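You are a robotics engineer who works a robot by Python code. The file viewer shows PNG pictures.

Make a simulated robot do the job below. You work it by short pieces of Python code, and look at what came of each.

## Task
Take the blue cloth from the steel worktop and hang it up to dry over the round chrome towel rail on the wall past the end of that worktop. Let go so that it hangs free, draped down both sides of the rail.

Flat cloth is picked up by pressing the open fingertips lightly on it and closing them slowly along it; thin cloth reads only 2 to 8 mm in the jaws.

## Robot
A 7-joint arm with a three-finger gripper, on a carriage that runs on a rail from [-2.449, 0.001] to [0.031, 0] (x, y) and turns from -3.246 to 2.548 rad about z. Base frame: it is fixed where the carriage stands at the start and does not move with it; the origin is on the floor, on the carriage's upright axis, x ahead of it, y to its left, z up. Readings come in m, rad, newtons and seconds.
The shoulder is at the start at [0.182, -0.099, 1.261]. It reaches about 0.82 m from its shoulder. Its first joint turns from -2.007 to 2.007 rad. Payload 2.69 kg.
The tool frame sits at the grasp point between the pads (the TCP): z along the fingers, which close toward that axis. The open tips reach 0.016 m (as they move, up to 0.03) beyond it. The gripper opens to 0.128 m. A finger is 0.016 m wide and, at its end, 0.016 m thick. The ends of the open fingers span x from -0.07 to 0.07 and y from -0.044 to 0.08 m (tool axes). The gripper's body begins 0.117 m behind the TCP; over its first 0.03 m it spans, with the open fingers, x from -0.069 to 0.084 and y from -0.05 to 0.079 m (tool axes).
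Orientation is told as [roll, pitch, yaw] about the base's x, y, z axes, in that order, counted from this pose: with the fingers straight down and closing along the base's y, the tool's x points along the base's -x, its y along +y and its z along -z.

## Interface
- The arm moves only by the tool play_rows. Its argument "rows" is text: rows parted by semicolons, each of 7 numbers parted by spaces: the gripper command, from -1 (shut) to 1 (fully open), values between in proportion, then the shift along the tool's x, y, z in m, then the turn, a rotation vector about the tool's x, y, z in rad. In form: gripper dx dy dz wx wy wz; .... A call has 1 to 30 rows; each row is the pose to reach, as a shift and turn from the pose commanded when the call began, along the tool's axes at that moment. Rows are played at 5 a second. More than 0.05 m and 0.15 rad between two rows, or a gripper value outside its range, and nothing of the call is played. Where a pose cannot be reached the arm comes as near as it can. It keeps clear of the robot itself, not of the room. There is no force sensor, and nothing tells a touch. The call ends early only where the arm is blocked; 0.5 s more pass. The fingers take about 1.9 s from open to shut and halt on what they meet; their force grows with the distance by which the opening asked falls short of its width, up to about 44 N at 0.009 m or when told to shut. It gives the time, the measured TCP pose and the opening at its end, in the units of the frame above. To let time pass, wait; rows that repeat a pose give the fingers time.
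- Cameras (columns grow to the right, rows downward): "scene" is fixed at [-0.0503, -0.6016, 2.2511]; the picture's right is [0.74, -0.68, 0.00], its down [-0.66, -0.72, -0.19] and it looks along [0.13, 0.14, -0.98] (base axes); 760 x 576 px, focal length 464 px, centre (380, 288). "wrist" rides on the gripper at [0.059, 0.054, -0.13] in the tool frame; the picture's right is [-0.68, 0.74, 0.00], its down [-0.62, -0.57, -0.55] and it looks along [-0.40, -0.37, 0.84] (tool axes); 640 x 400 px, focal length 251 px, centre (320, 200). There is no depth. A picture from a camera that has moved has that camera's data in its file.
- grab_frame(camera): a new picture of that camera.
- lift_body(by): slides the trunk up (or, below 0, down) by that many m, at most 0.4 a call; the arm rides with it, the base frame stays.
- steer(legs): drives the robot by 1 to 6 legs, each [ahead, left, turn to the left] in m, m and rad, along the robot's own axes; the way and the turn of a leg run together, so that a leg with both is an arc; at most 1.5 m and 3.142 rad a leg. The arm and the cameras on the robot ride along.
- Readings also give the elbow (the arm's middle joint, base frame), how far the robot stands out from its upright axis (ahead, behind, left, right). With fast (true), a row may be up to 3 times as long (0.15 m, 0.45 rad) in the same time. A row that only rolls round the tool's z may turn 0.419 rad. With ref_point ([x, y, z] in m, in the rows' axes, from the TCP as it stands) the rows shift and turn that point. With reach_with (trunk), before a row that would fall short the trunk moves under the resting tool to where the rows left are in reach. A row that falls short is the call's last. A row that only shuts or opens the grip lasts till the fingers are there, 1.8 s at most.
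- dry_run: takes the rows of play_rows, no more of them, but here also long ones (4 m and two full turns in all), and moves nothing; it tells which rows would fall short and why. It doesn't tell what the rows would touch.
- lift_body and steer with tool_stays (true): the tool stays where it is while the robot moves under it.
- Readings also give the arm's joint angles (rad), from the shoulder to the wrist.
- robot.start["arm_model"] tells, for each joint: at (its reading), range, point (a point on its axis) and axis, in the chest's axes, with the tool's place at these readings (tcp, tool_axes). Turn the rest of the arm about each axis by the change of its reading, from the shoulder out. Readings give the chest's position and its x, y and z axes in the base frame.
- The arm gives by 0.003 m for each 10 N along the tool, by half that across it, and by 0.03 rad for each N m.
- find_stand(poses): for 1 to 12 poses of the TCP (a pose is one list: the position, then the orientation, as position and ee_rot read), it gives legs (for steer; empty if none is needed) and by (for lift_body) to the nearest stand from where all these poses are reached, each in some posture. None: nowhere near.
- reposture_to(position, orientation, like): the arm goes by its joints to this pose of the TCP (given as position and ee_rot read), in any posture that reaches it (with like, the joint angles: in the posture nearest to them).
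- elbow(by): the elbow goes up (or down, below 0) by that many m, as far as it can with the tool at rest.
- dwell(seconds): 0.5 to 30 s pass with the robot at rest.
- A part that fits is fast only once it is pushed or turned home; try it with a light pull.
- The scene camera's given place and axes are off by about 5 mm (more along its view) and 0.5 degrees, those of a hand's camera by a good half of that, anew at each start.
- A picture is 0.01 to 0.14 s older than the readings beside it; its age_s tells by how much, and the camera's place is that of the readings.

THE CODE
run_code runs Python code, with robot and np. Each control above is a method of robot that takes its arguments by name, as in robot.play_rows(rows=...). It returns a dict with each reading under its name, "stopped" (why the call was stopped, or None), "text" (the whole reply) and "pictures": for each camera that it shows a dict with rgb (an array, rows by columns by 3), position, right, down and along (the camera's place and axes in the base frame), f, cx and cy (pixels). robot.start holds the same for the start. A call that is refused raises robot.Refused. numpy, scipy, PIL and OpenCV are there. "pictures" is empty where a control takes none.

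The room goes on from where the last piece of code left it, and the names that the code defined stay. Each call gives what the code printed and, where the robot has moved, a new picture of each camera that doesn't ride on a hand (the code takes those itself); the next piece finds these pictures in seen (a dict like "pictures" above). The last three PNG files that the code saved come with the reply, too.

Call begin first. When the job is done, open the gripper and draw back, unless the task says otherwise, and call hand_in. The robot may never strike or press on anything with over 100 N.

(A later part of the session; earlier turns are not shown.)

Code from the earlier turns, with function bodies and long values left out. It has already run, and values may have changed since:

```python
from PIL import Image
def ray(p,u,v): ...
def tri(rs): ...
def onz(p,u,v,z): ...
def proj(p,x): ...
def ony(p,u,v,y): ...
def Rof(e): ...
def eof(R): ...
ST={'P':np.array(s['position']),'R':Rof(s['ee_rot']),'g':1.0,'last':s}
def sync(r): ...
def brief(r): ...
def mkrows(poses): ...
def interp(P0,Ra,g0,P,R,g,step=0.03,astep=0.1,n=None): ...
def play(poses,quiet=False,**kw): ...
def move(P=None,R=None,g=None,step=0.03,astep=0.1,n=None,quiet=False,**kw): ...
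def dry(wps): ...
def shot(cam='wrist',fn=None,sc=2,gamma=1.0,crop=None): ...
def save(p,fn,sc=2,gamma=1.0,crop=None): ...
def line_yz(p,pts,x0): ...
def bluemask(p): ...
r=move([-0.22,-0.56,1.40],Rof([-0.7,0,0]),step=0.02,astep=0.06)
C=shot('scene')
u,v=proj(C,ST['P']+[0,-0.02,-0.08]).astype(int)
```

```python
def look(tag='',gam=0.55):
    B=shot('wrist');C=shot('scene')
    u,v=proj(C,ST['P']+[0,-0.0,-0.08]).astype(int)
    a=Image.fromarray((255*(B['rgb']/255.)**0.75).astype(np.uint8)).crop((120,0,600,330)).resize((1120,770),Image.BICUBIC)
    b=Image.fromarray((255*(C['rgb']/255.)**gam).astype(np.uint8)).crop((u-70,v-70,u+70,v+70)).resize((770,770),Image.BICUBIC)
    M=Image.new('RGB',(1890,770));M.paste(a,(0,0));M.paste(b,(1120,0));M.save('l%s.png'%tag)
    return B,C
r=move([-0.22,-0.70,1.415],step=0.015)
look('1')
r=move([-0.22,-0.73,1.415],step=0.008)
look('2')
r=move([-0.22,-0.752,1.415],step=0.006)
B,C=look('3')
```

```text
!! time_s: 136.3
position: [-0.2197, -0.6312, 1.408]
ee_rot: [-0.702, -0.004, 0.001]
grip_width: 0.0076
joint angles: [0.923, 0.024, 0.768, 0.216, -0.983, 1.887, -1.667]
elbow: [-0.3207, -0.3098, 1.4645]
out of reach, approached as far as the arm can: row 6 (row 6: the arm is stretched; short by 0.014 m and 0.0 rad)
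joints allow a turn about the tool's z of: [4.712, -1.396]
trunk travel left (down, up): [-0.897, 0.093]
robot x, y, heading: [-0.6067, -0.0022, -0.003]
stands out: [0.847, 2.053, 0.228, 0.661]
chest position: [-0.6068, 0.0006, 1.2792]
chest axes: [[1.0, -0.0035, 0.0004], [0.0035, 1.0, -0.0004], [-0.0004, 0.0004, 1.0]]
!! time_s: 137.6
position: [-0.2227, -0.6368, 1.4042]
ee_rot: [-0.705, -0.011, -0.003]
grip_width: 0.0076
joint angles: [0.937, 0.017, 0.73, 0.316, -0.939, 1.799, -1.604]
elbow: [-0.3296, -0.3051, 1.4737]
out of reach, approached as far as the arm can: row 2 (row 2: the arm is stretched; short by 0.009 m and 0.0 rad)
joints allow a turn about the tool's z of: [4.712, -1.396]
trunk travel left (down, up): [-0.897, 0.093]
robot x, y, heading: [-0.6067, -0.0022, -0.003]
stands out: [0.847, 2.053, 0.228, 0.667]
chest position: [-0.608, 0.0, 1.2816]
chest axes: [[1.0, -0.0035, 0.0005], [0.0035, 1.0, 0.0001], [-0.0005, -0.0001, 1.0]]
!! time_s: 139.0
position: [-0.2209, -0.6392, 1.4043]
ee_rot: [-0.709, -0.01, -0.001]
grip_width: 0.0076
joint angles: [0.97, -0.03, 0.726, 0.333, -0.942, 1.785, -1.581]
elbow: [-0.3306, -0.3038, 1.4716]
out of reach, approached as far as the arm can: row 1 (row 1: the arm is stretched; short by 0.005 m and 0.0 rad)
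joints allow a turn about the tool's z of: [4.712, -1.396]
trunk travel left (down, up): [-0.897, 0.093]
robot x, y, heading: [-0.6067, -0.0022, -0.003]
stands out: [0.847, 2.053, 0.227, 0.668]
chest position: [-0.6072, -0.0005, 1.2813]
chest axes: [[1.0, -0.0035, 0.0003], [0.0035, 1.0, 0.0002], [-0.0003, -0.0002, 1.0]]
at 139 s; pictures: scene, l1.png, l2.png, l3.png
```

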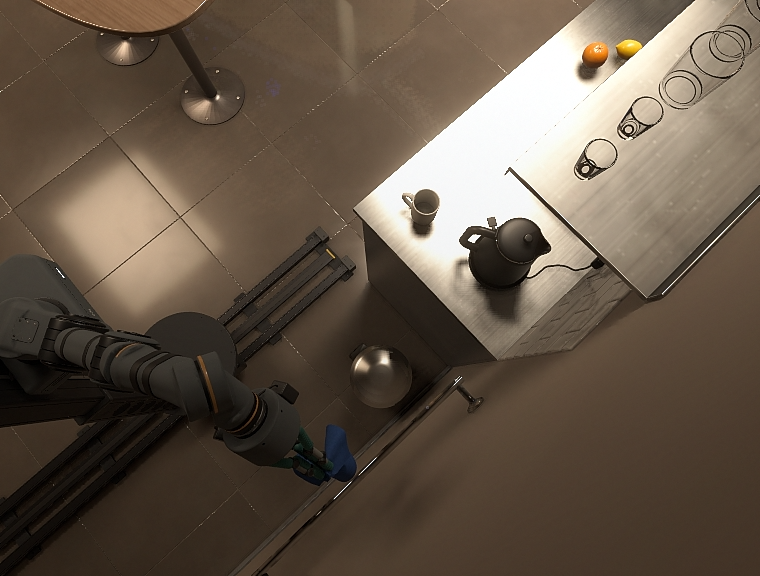

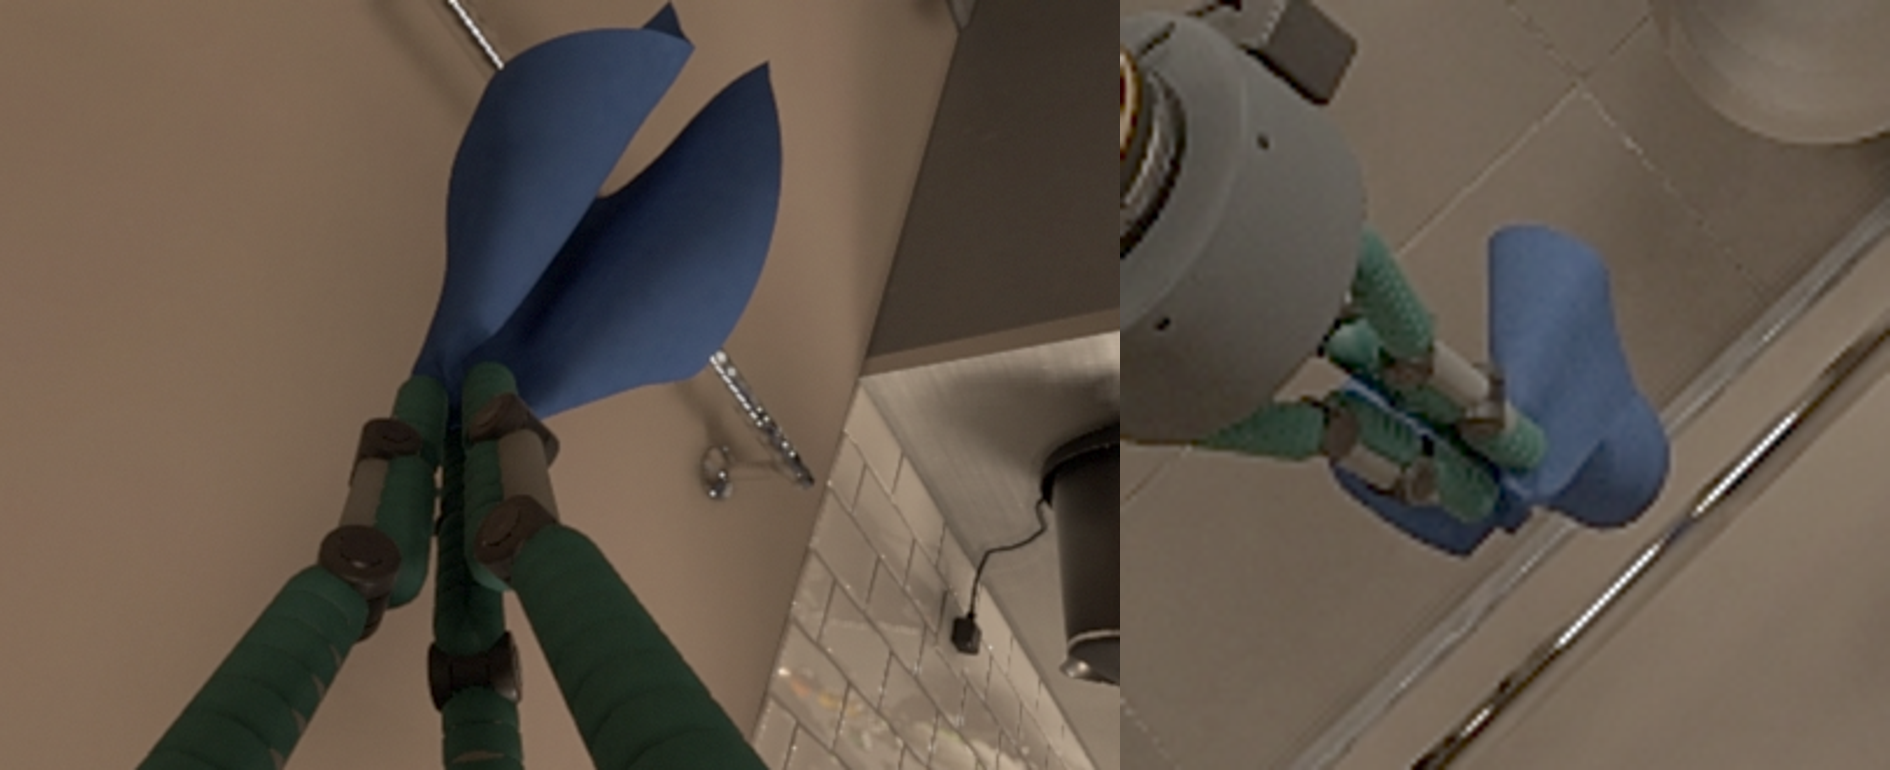

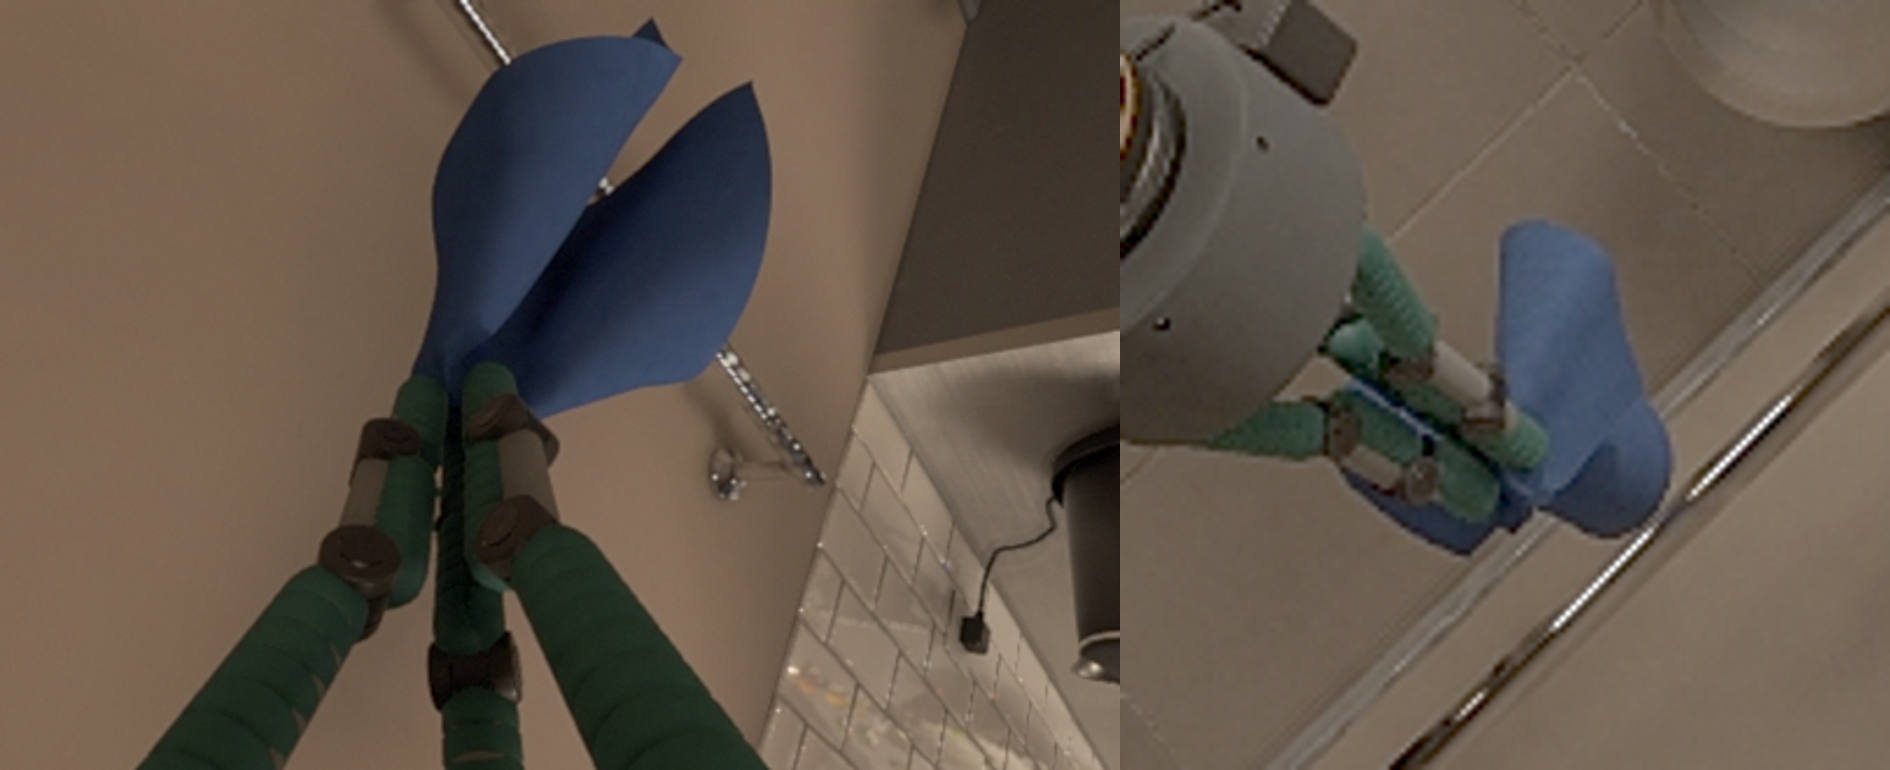

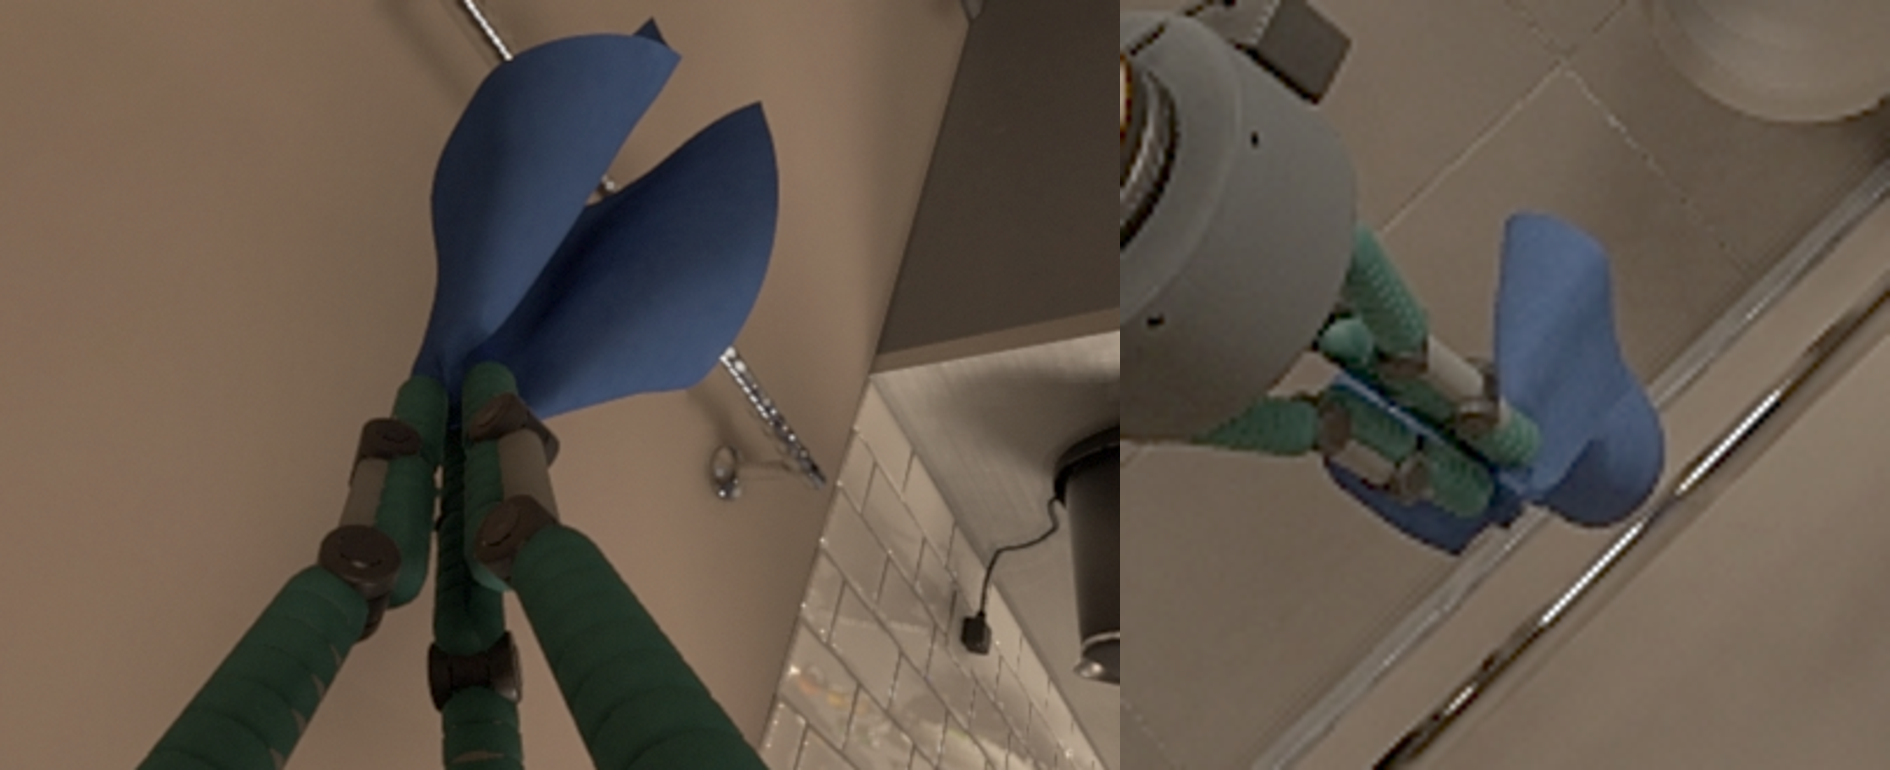

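```python
r=move([-0.25,-0.56,1.39],Rof([-0.7,0,0]),step=0.015)
r=robot.steer(legs=[[0.2,0,0]],tool_stays=True);sync(r);brief(r)
r=robot.lift_body(by=0.06,tool_stays=True);sync(r);brief(r)
Ra=Rof([-0.7,0,0])
dry([([-0.22,-0.755,1.42],Ra),([-0.22,-0.755,1.27],Ra),([-0.22,-0.65,1.2],Ra),([-0.22,-0.62,1.12],Rof([-1.2,0,0]))])
```

```text
t 142.8 pos [-0.2509, -0.561, 1.3915] rot [-0.707, -0.001, 0.009] w 0.0076 stop None 
  q [1.056, -0.218, 0.211, 1.297, -0.866, 1.316, -1.117] elbow [-0.4077, -0.2038, 1.5549] base [-0.6067, -0.0022, -0.003] trunk [-0.897, 0.093]
t 147.5 pos [-0.2524, -0.5609, 1.3897] rot [-0.705, 0.001, 0.007] w 0.0076 stop None 
  q [1.489, -0.271, -0.108, 1.681, -0.567, 1.07, -1.421] elbow [-0.3312, -0.1625, 1.5702] base [-0.4028, 0.0006, -0.005] trunk [-0.897, 0.093]
t 149.1 pos [-0.252, -0.5614, 1.3893] rot [-0.704, 0.001, 0.004] w 0.0076 stop None 
  q [1.48, -0.257, -0.113, 1.932, -0.555, 0.787, -1.237] elbow [-0.3308, -0.1601, 1.626] base [-0.4027, 0.0006, -0.005] trunk [-0.957, 0.033]
every row is in reach
at 149 s; pictures: scene
```

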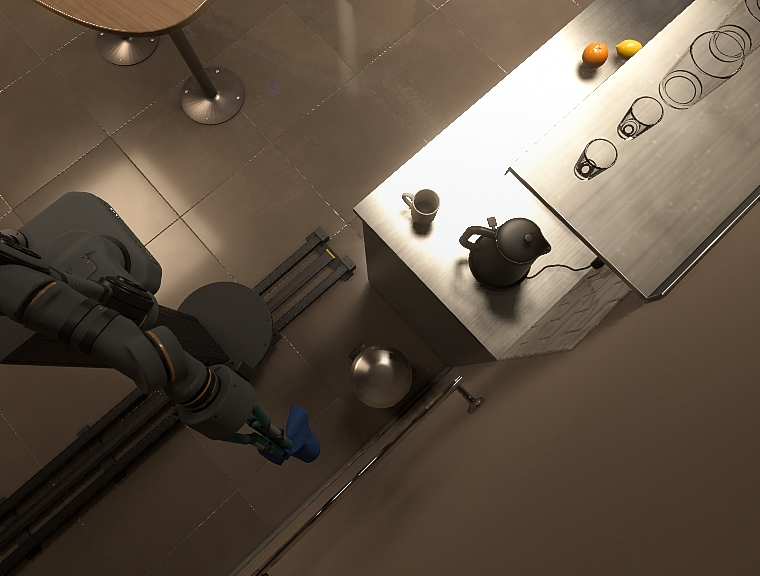

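```python
r=move([-0.22,-0.70,1.415],Ra,step=0.015)
look('1')
r=move([-0.22,-0.73,1.415],step=0.008)
look('2')
r=move([-0.22,-0.752,1.415],step=0.006)
B,C=look('3')
```

```text
t 152.9 pos [-0.2206, -0.7002, 1.4151] rot [-0.704, 0.001, 0.004] w 0.0076 stop None 
  q [1.457, -0.182, 0.408, 1.136, -0.522, 1.086, -1.506] elbow [-0.2876, -0.2954, 1.5858] base [-0.4027, 0.0006, -0.005] trunk [-0.957, 0.033]
t 154.9 pos [-0.2222, -0.7303, 1.4148] rot [-0.703, 0.002, 0.004] w 0.0076 stop None 
  q [1.445, -0.14, 0.548, 0.894, -0.524, 1.203, -1.604] elbow [-0.2797, -0.3292, 1.5629] base [-0.4027, 0.0006, -0.005] trunk [-0.957, 0.033]
t 156.9 pos [-0.2217, -0.7519, 1.4145] rot [-0.703, 0.001, 0.004] w 0.0076 stop None 
  q [1.417, -0.091, 0.688, 0.632, -0.545, 1.346, -1.702] elbow [-0.2715, -0.3586, 1.5388] base [-0.4027, 0.0006, -0.005] trunk [-0.957, 0.033]
at 157 s; pictures: scene, l1.png, l2.png, l3.png
```

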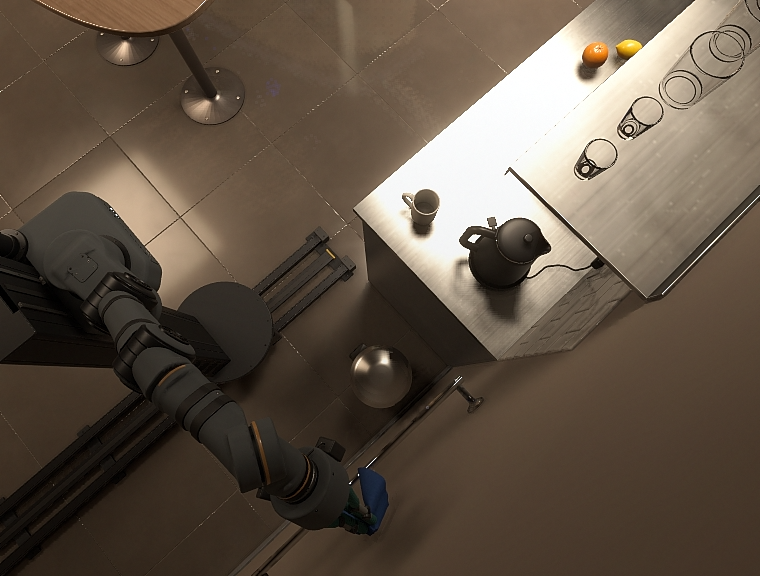

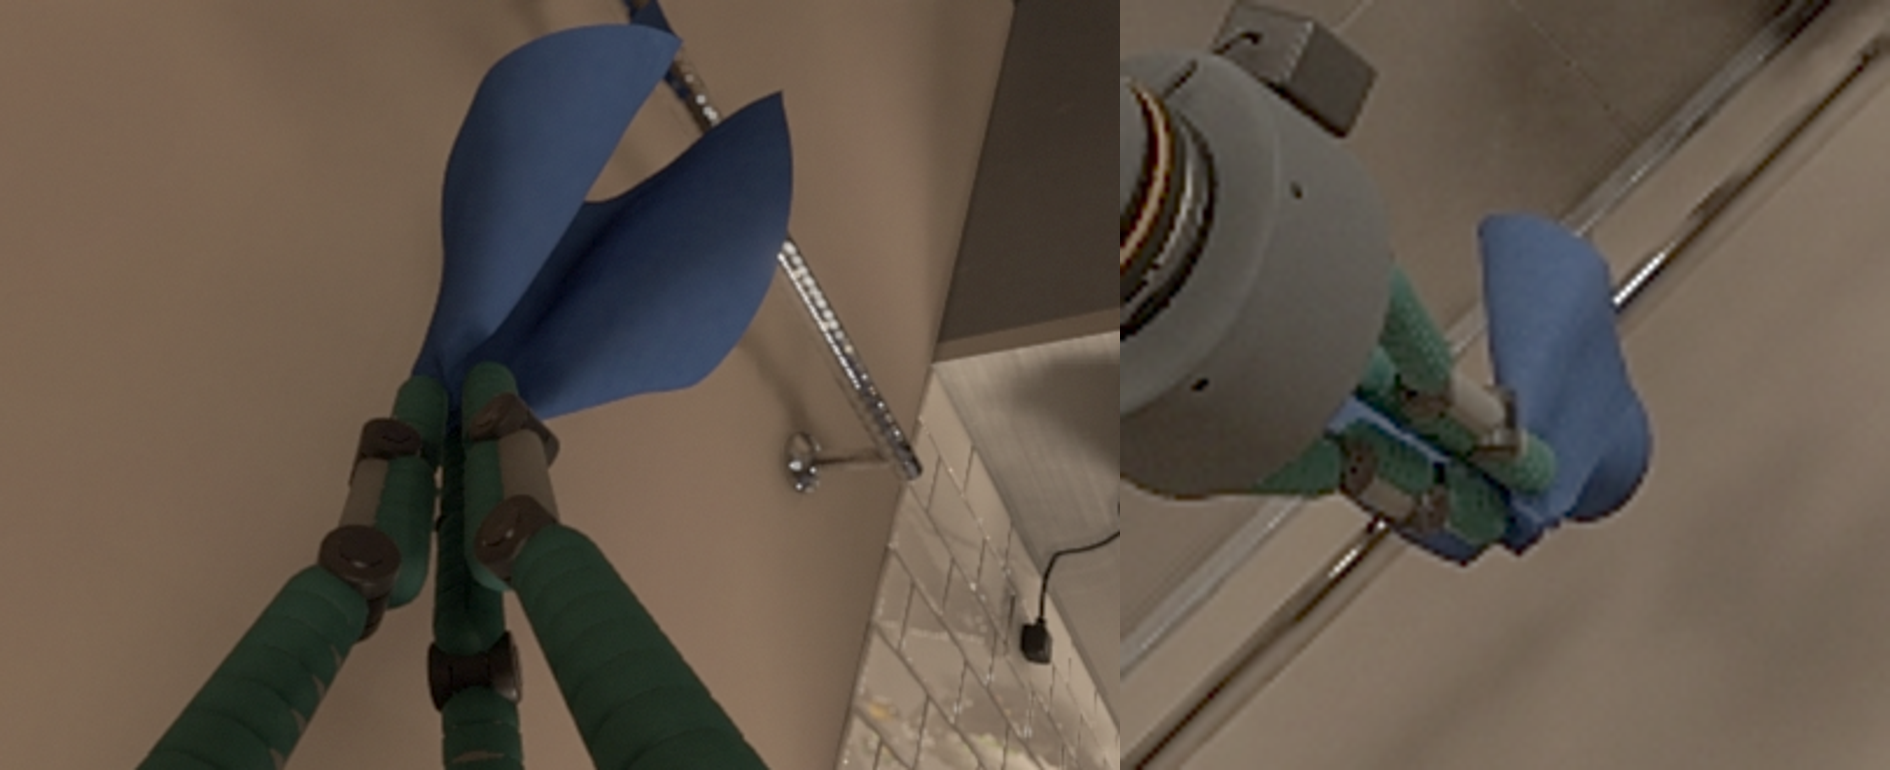

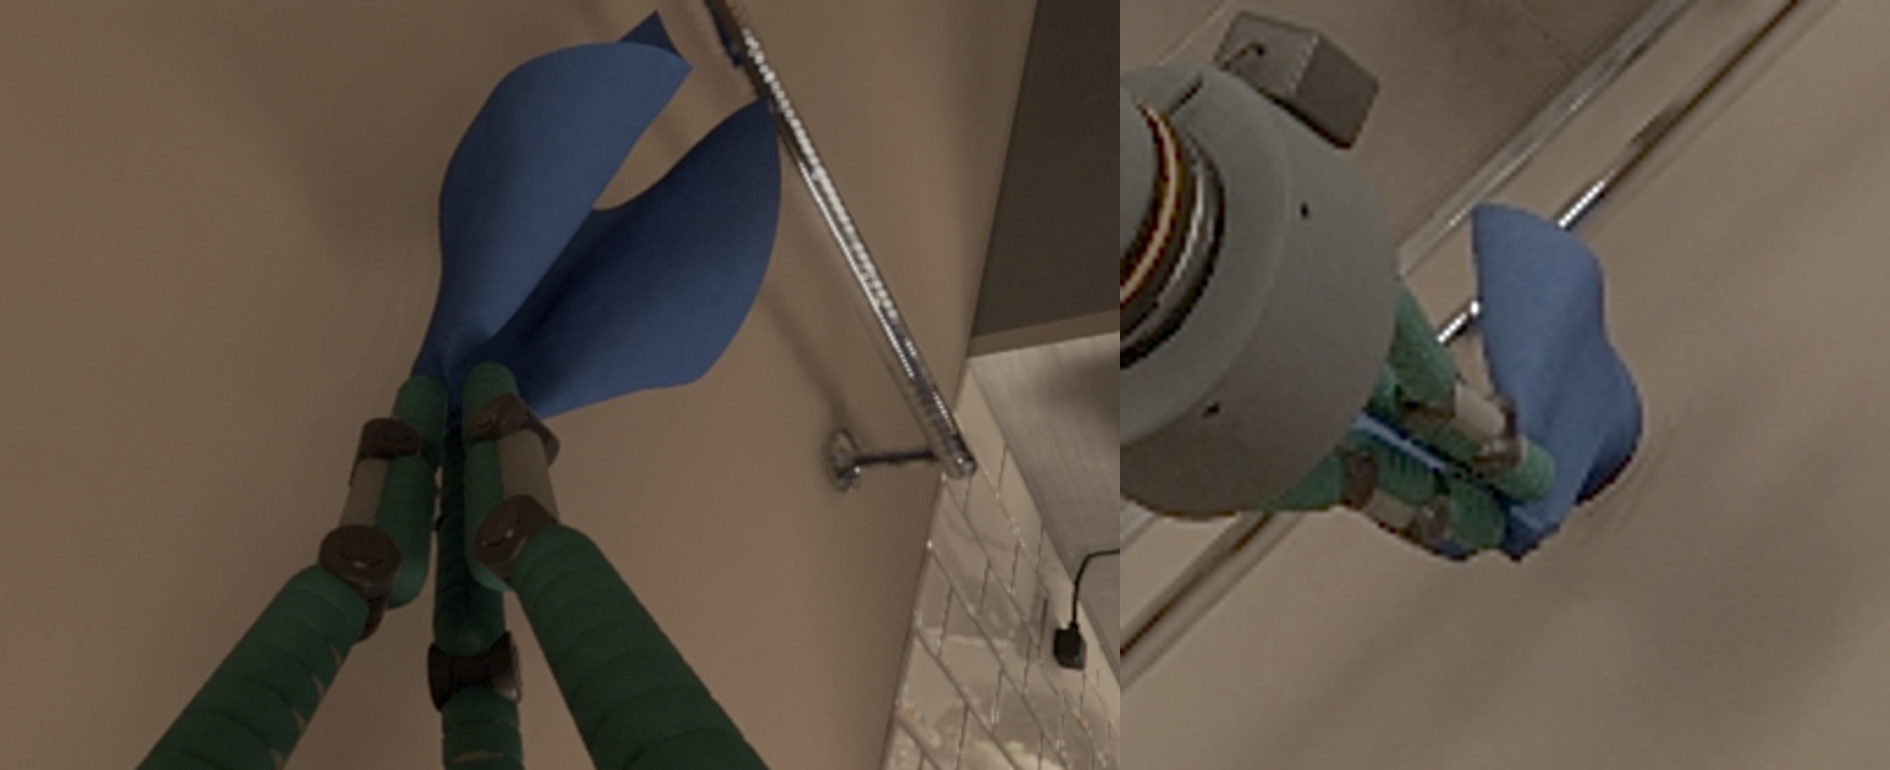

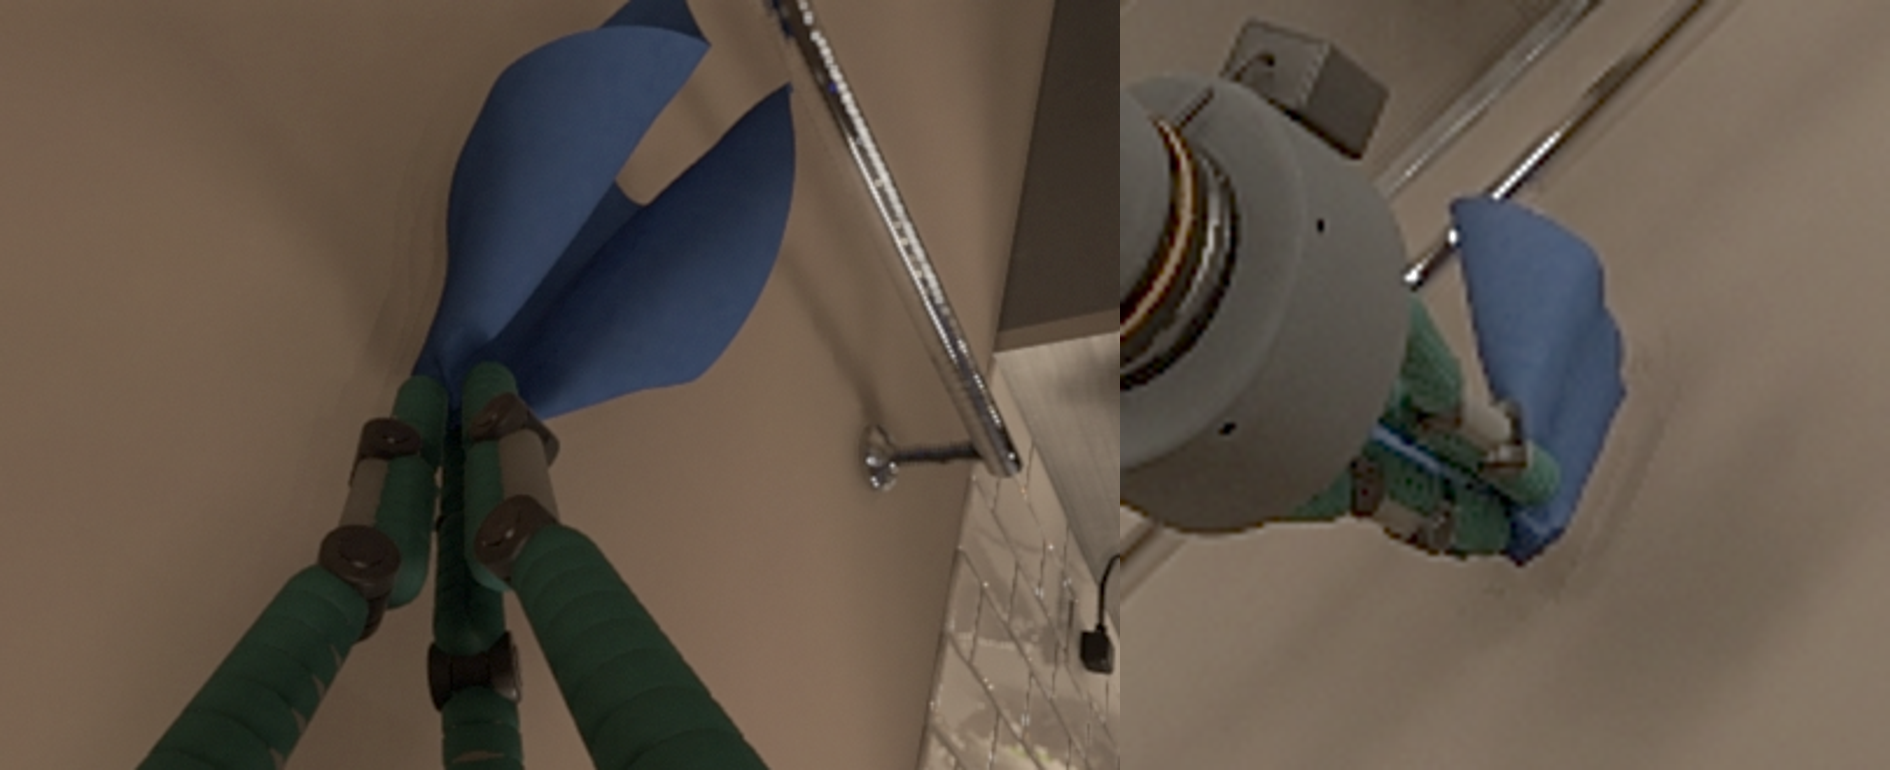

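```python
def wpx(x,y): return 120+x/(1120/480),y/(770/330)
def spx(C,x,y):
    u,v=proj(C,ST['P']+[0,-0.0,-0.08]).astype(int);return u-70+(x-1120)/5.5,v-70+y/5.5
print(tri([ray(B,*wpx(790,85)),ray(C,*spx(C,1453,203))]))
tip=ST['P']+ST['R'][:,2]*0.028;print('tip',tip,'cam',B['position'])
for nm,xy in (('R',(790,85)),('L1',(710,43)),('L2',(680,-15)),('valley',(635,203)),('Rtop',(700,378))):
    o,d=ray(B,*wpx(*xy))
    print(nm,[(z,onz(B,*wpx(*xy),z)[:2].round(3).tolist(),round(np.linalg.norm(onz(B,*wpx(*xy),z)-tip),3)) for z in (1.32,1.28,1.26,1.24,1.22)])
save(B,'w1.png',gamma=0.7)
```

```text
(array([-0.2078, -0.707 ,  1.2594]), [0.0044, 0.0044])
tip [-0.22   -0.77    1.3936] cam [-0.2804 -0.6243  1.4785]
R [(1.32, [-0.229, -0.687], np.float64(0.111)), (1.28, [-0.217, -0.703], np.float64(0.132)), (1.26, [-0.21, -0.711], np.float64(0.146)), (1.24, [-0.204, -0.719], np.float64(0.163)), (1.22, [-0.197, -0.727], np.float64(0.18))]
L1 [(1.32, [-0.248, -0.697], np.float64(0.107)), (1.28, [-0.239, -0.716], np.float64(0.127)), (1.26, [-0.235, -0.725], np.float64(0.142)), (1.24, [-0.231, -0.734], np.float64(0.158)), (1.22, [-0.227, -0.743], np.float64(0.176))]
L2 [(1.32, [-0.261, -0.697], np.float64(0.112)), (1.28, [-0.257, -0.715], np.float64(0.131)), (1.26, [-0.254, -0.724], np.float64(0.145)), (1.24, [-0.252, -0.734], np.float64(0.161)), (1.22, [-0.25, -0.743], np.float64(0.178))]
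valley [(1.32, [-0.223, -0.736], np.float64(0.081)), (1.28, [-0.208, -0.765], np.float64(0.114)), (1.26, [-0.201, -0.779], np.float64(0.135)), (1.24, [-0.194, -0.793], np.float64(0.158)), (1.22, [-0.186, -0.807], np.float64(0.181))]
Rtop [(1.32, [-0.15, -0.756], np.float64(0.103)), (1.28, [-0.117, -0.789], np.float64(0.155)), (1.26, [-0.1, -0.806], np.float64(0.183)), (1.24, [-0.084, -0.822], np.float64(0.212)), (1.22, [-0.067, -0.839], np.float64(0.241))]
at 157 s; pictures: w1.png
```

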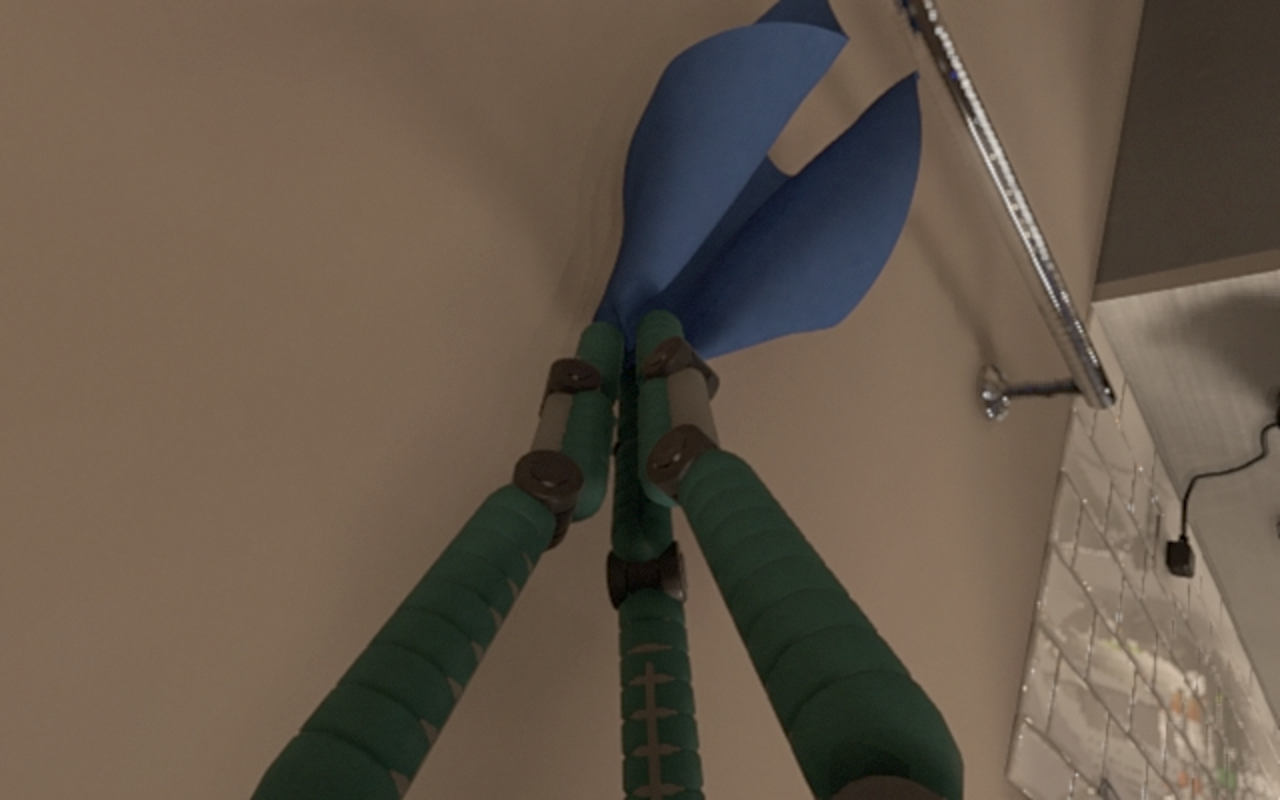

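```python
def tipmove(tip,e,step=0.008,astep=0.05,g=None,**kw):
    R=Rof(e);t0=ST['P']+ST['R'][:,2]*0.028;g=ST['g'] if g is None else g
    ps=interp(t0,ST['R'],ST['g'],tip,R,g,step,astep)
    return play([(P-Rr[:,2]*0.028,Rr,gg) for P,Rr,gg in ps],**kw)
r=tipmove([-0.22,-0.773,1.385],[-1.15,0,0])
robot.dwell(seconds=1)
B,C=look('1')
```

```text
t 161.0 pos [-0.2204, -0.748, 1.3971] rot [-1.147, -0.003, 0.005] w 0.0069 stop None 
  q [0.668, 0.89, 0.49, 1.503, -1.604, 0.002, 0.033] elbow [-0.2229, -0.263, 1.5721] base [-0.4028, 0.0007, -0.005] trunk [-0.957, 0.033]
at 162 s; pictures: scene, l1.png
```

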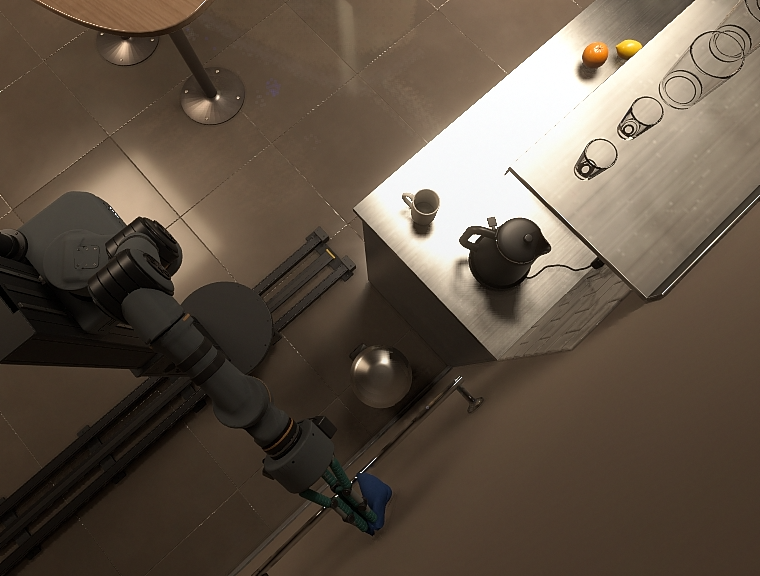

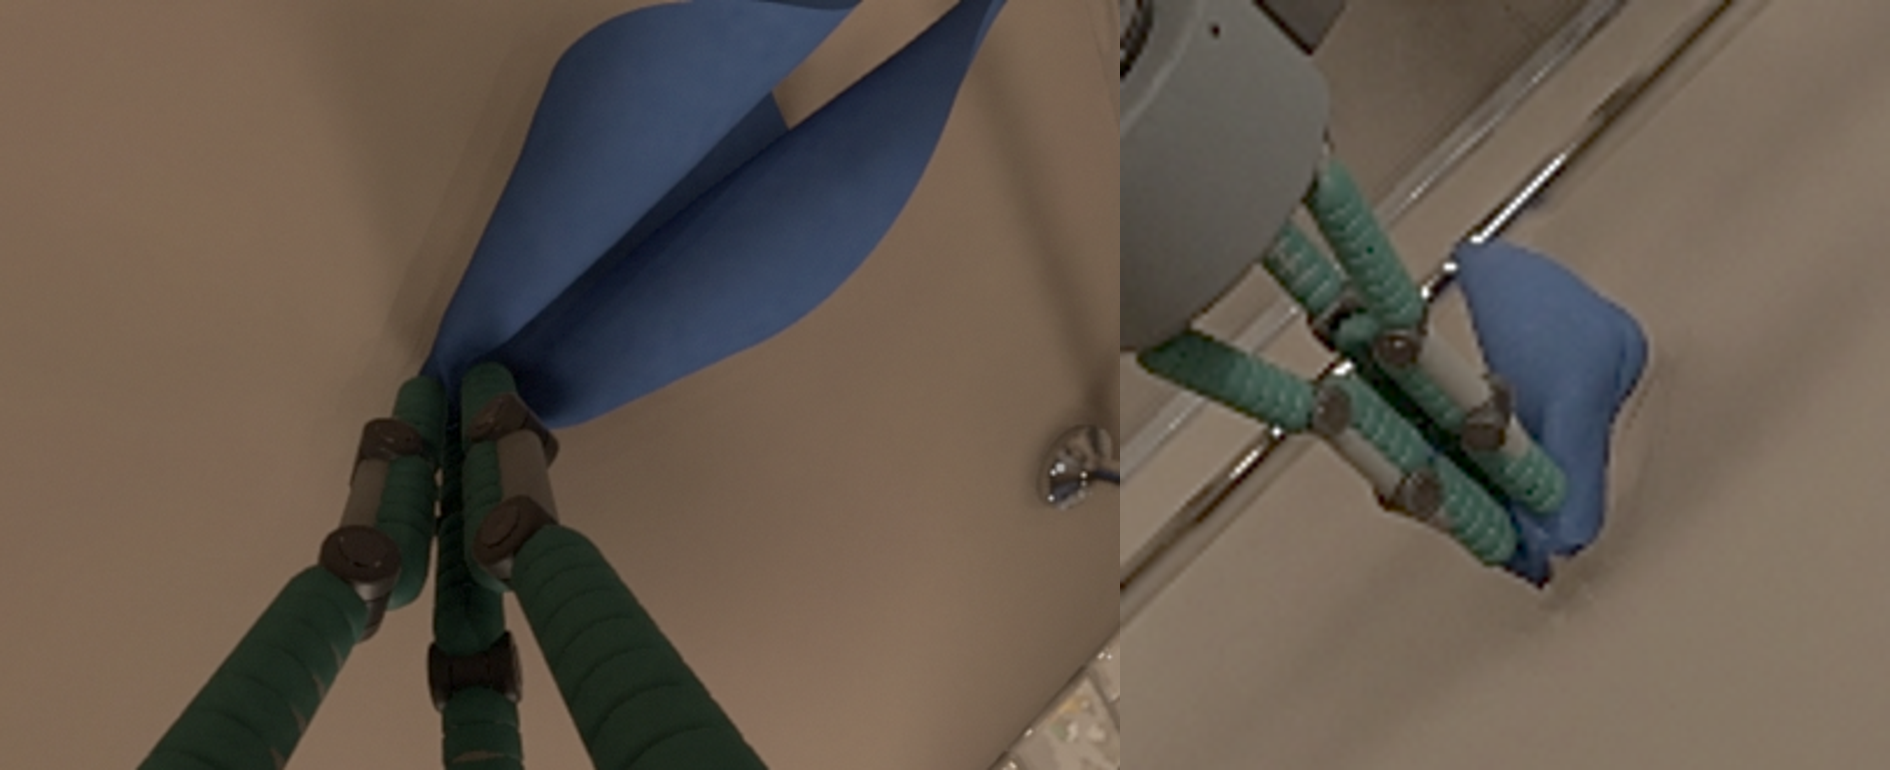

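```python
r=tipmove([-0.22,-0.777,1.375],[-0.85,0,0],astep=0.03)
B,C=look('1')
r=tipmove([-0.22,-0.777,1.345],[-0.85,0,0],step=0.005)
B,C=look('2')
```

```text
t 164.8 pos [-0.2195, -0.7551, 1.3954] rot [-0.853, 0.001, 0.003] w 0.0069 stop None 
  q [1.52, -0.25, 0.496, 1.21, -0.565, 0.74, -1.262] elbow [-0.2896, -0.3191, 1.5736] base [-0.4027, 0.0006, -0.005] trunk [-0.957, 0.033]
t 167.4 pos [-0.2217, -0.7541, 1.3658] rot [-0.855, -0.002, 0.004] w 0.0069 stop None 
  q [1.517, -0.243, 0.501, 1.328, -0.6, 0.604, -1.138] elbow [-0.2887, -0.3181, 1.5756] base [-0.4027, 0.0006, -0.005] trunk [-0.957, 0.033]
at 168 s; pictures: scene, l1.png, l2.png
```

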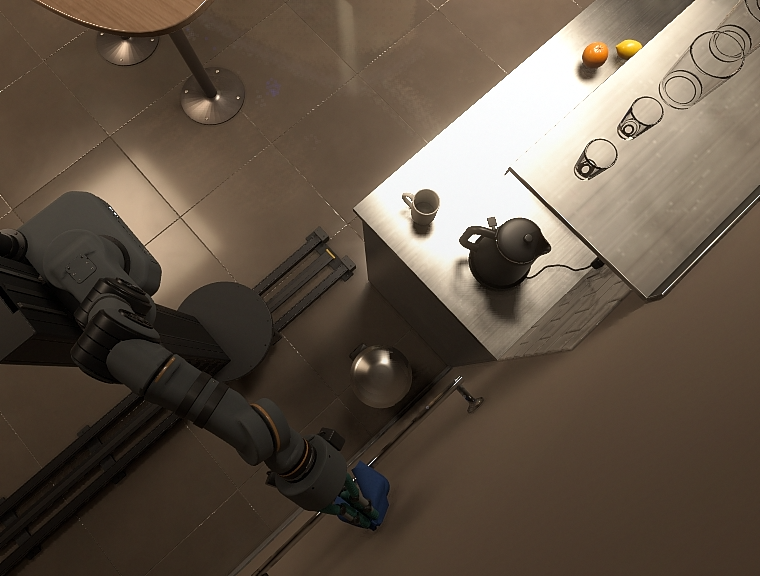

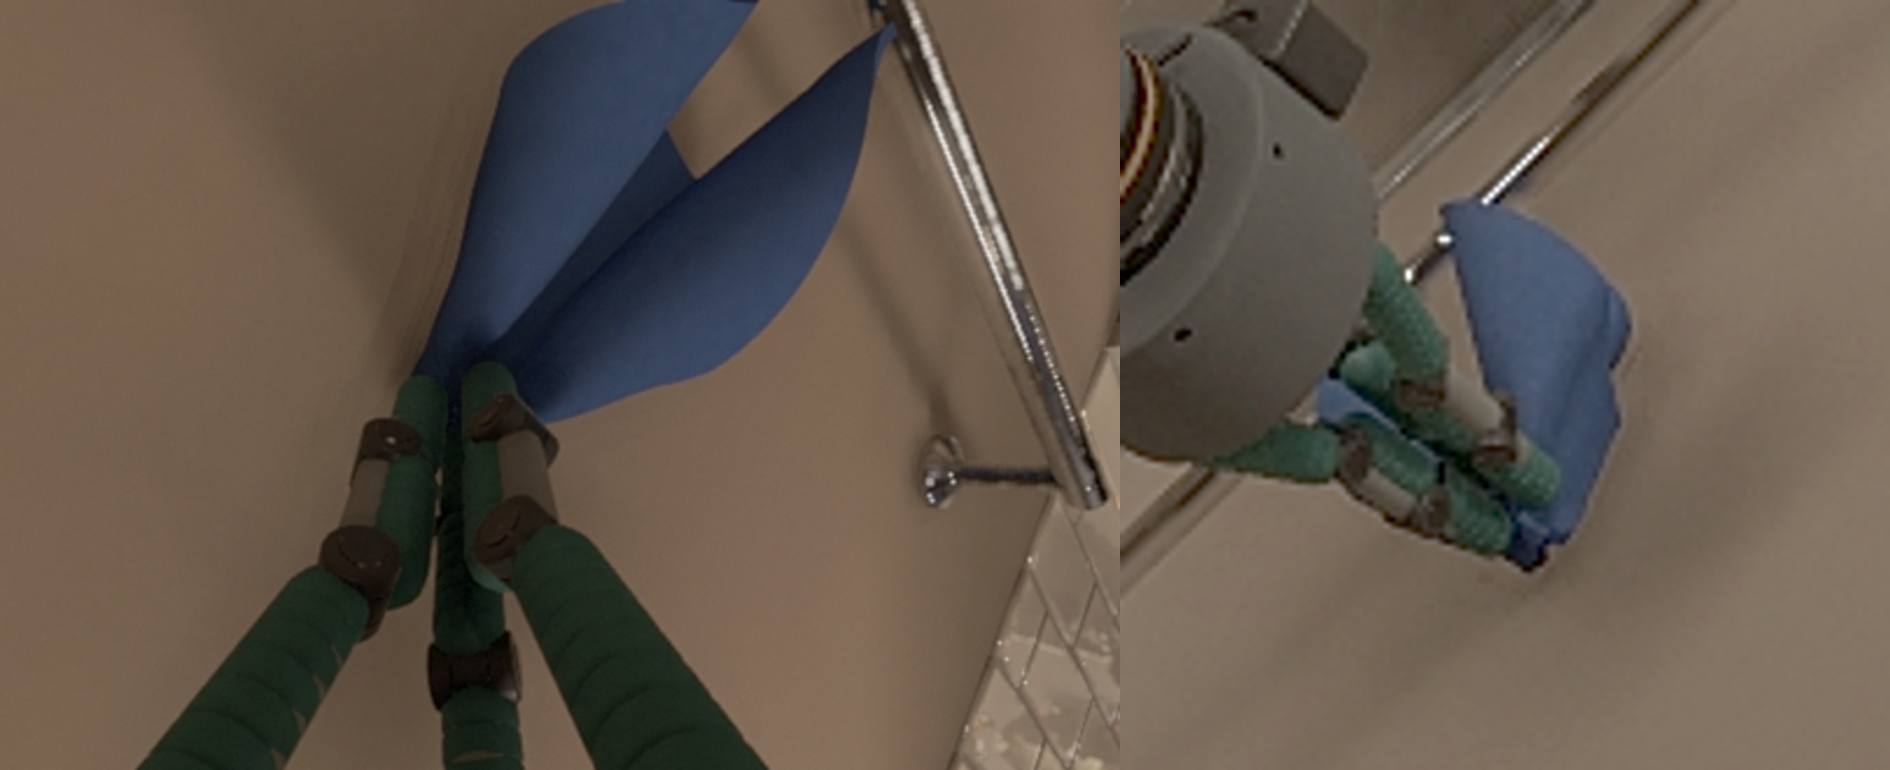

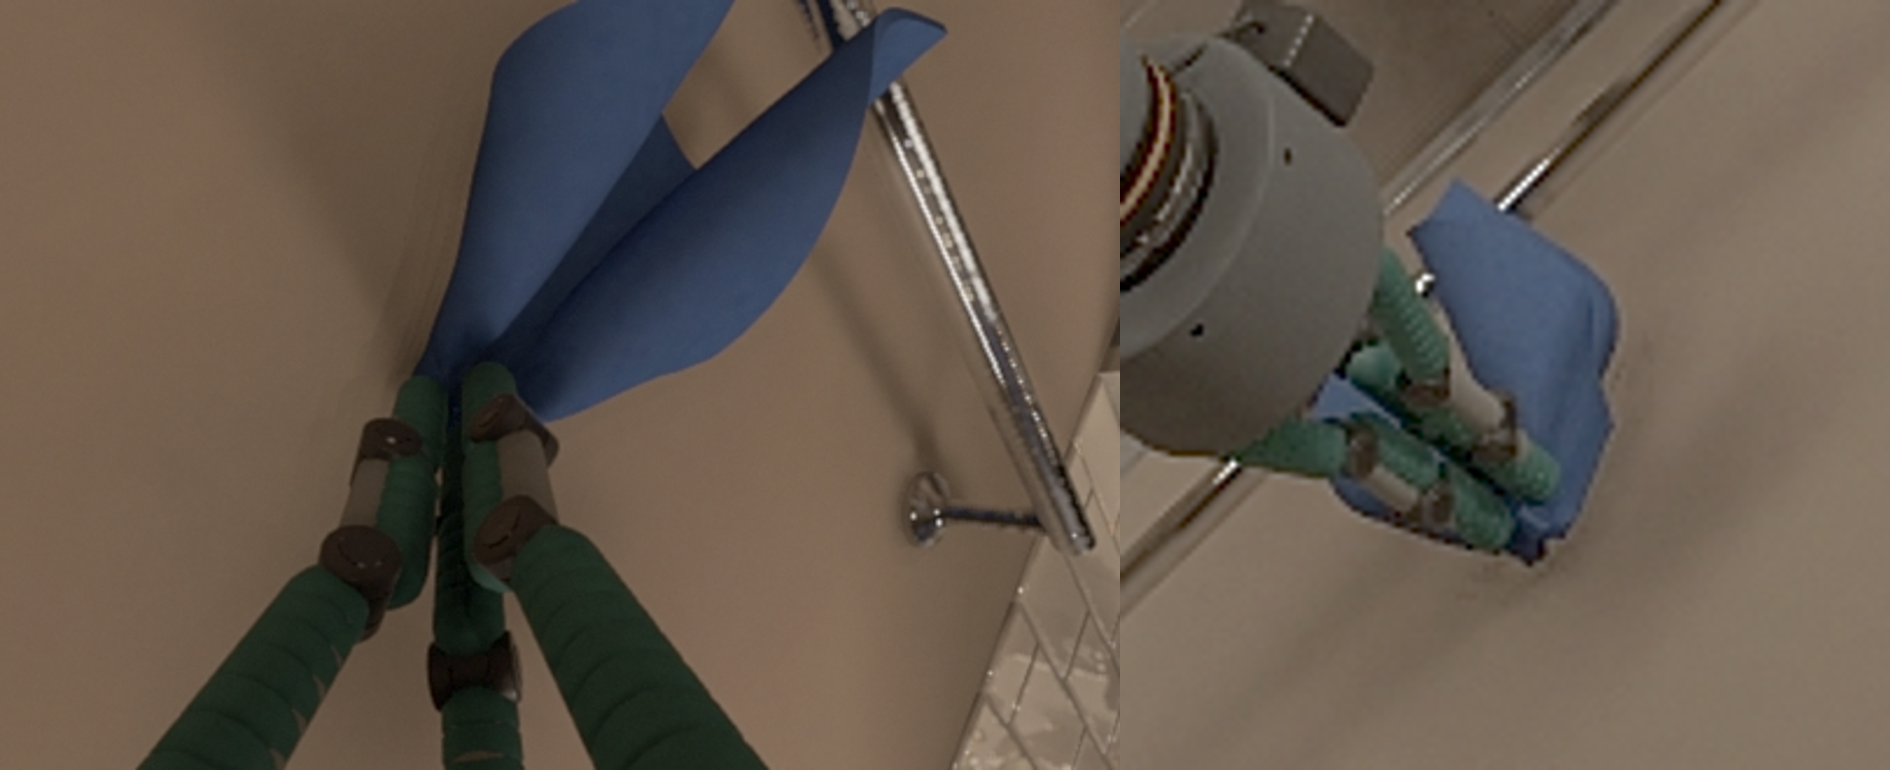

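```python
r=tipmove([-0.22,-0.772,1.39],[-0.75,0,0],step=0.006,astep=0.03)
r=tipmove([-0.22,-0.745,1.392],[-0.72,0,0.6],step=0.006,astep=0.05)
B,C=look('1')
r=tipmove([-0.22,-0.774,1.388],[-0.72,0,0.6],step=0.005)
robot.dwell(seconds=1)
B,C=look('2')
```

```text
t 170.3 pos [-0.2201, -0.752, 1.4109] rot [-0.75, 0.001, 0.003] w 0.0069 stop None 
  q [1.482, -0.185, 0.599, 0.866, -0.522, 1.119, -1.552] elbow [-0.2813, -0.3411, 1.5551] base [-0.4027, 0.0006, -0.005] trunk [-0.957, 0.033]
t 173.3 pos [-0.2316, -0.7286, 1.4143] rot [-0.723, 0.001, 0.6] w 0.0069 stop None 
  q [1.759, -0.29, 0.637, 0.759, -0.005, 1.314, -2.498] elbow [-0.3574, -0.3513, 1.5506] base [-0.4027, 0.0006, -0.005] trunk [-0.957, 0.033]
t 175.8 pos [-0.2299, -0.7531, 1.4113] rot [-0.724, -0.001, 0.601] w 0.0069 stop None 
  q [1.559, -0.014, 0.888, 0.257, -0.117, 1.646, -2.597] elbow [-0.3394, -0.4009, 1.494] base [-0.4027, 0.0006, -0.005] trunk [-0.957, 0.033]
at 177 s; pictures: scene, l1.png, l2.png
```

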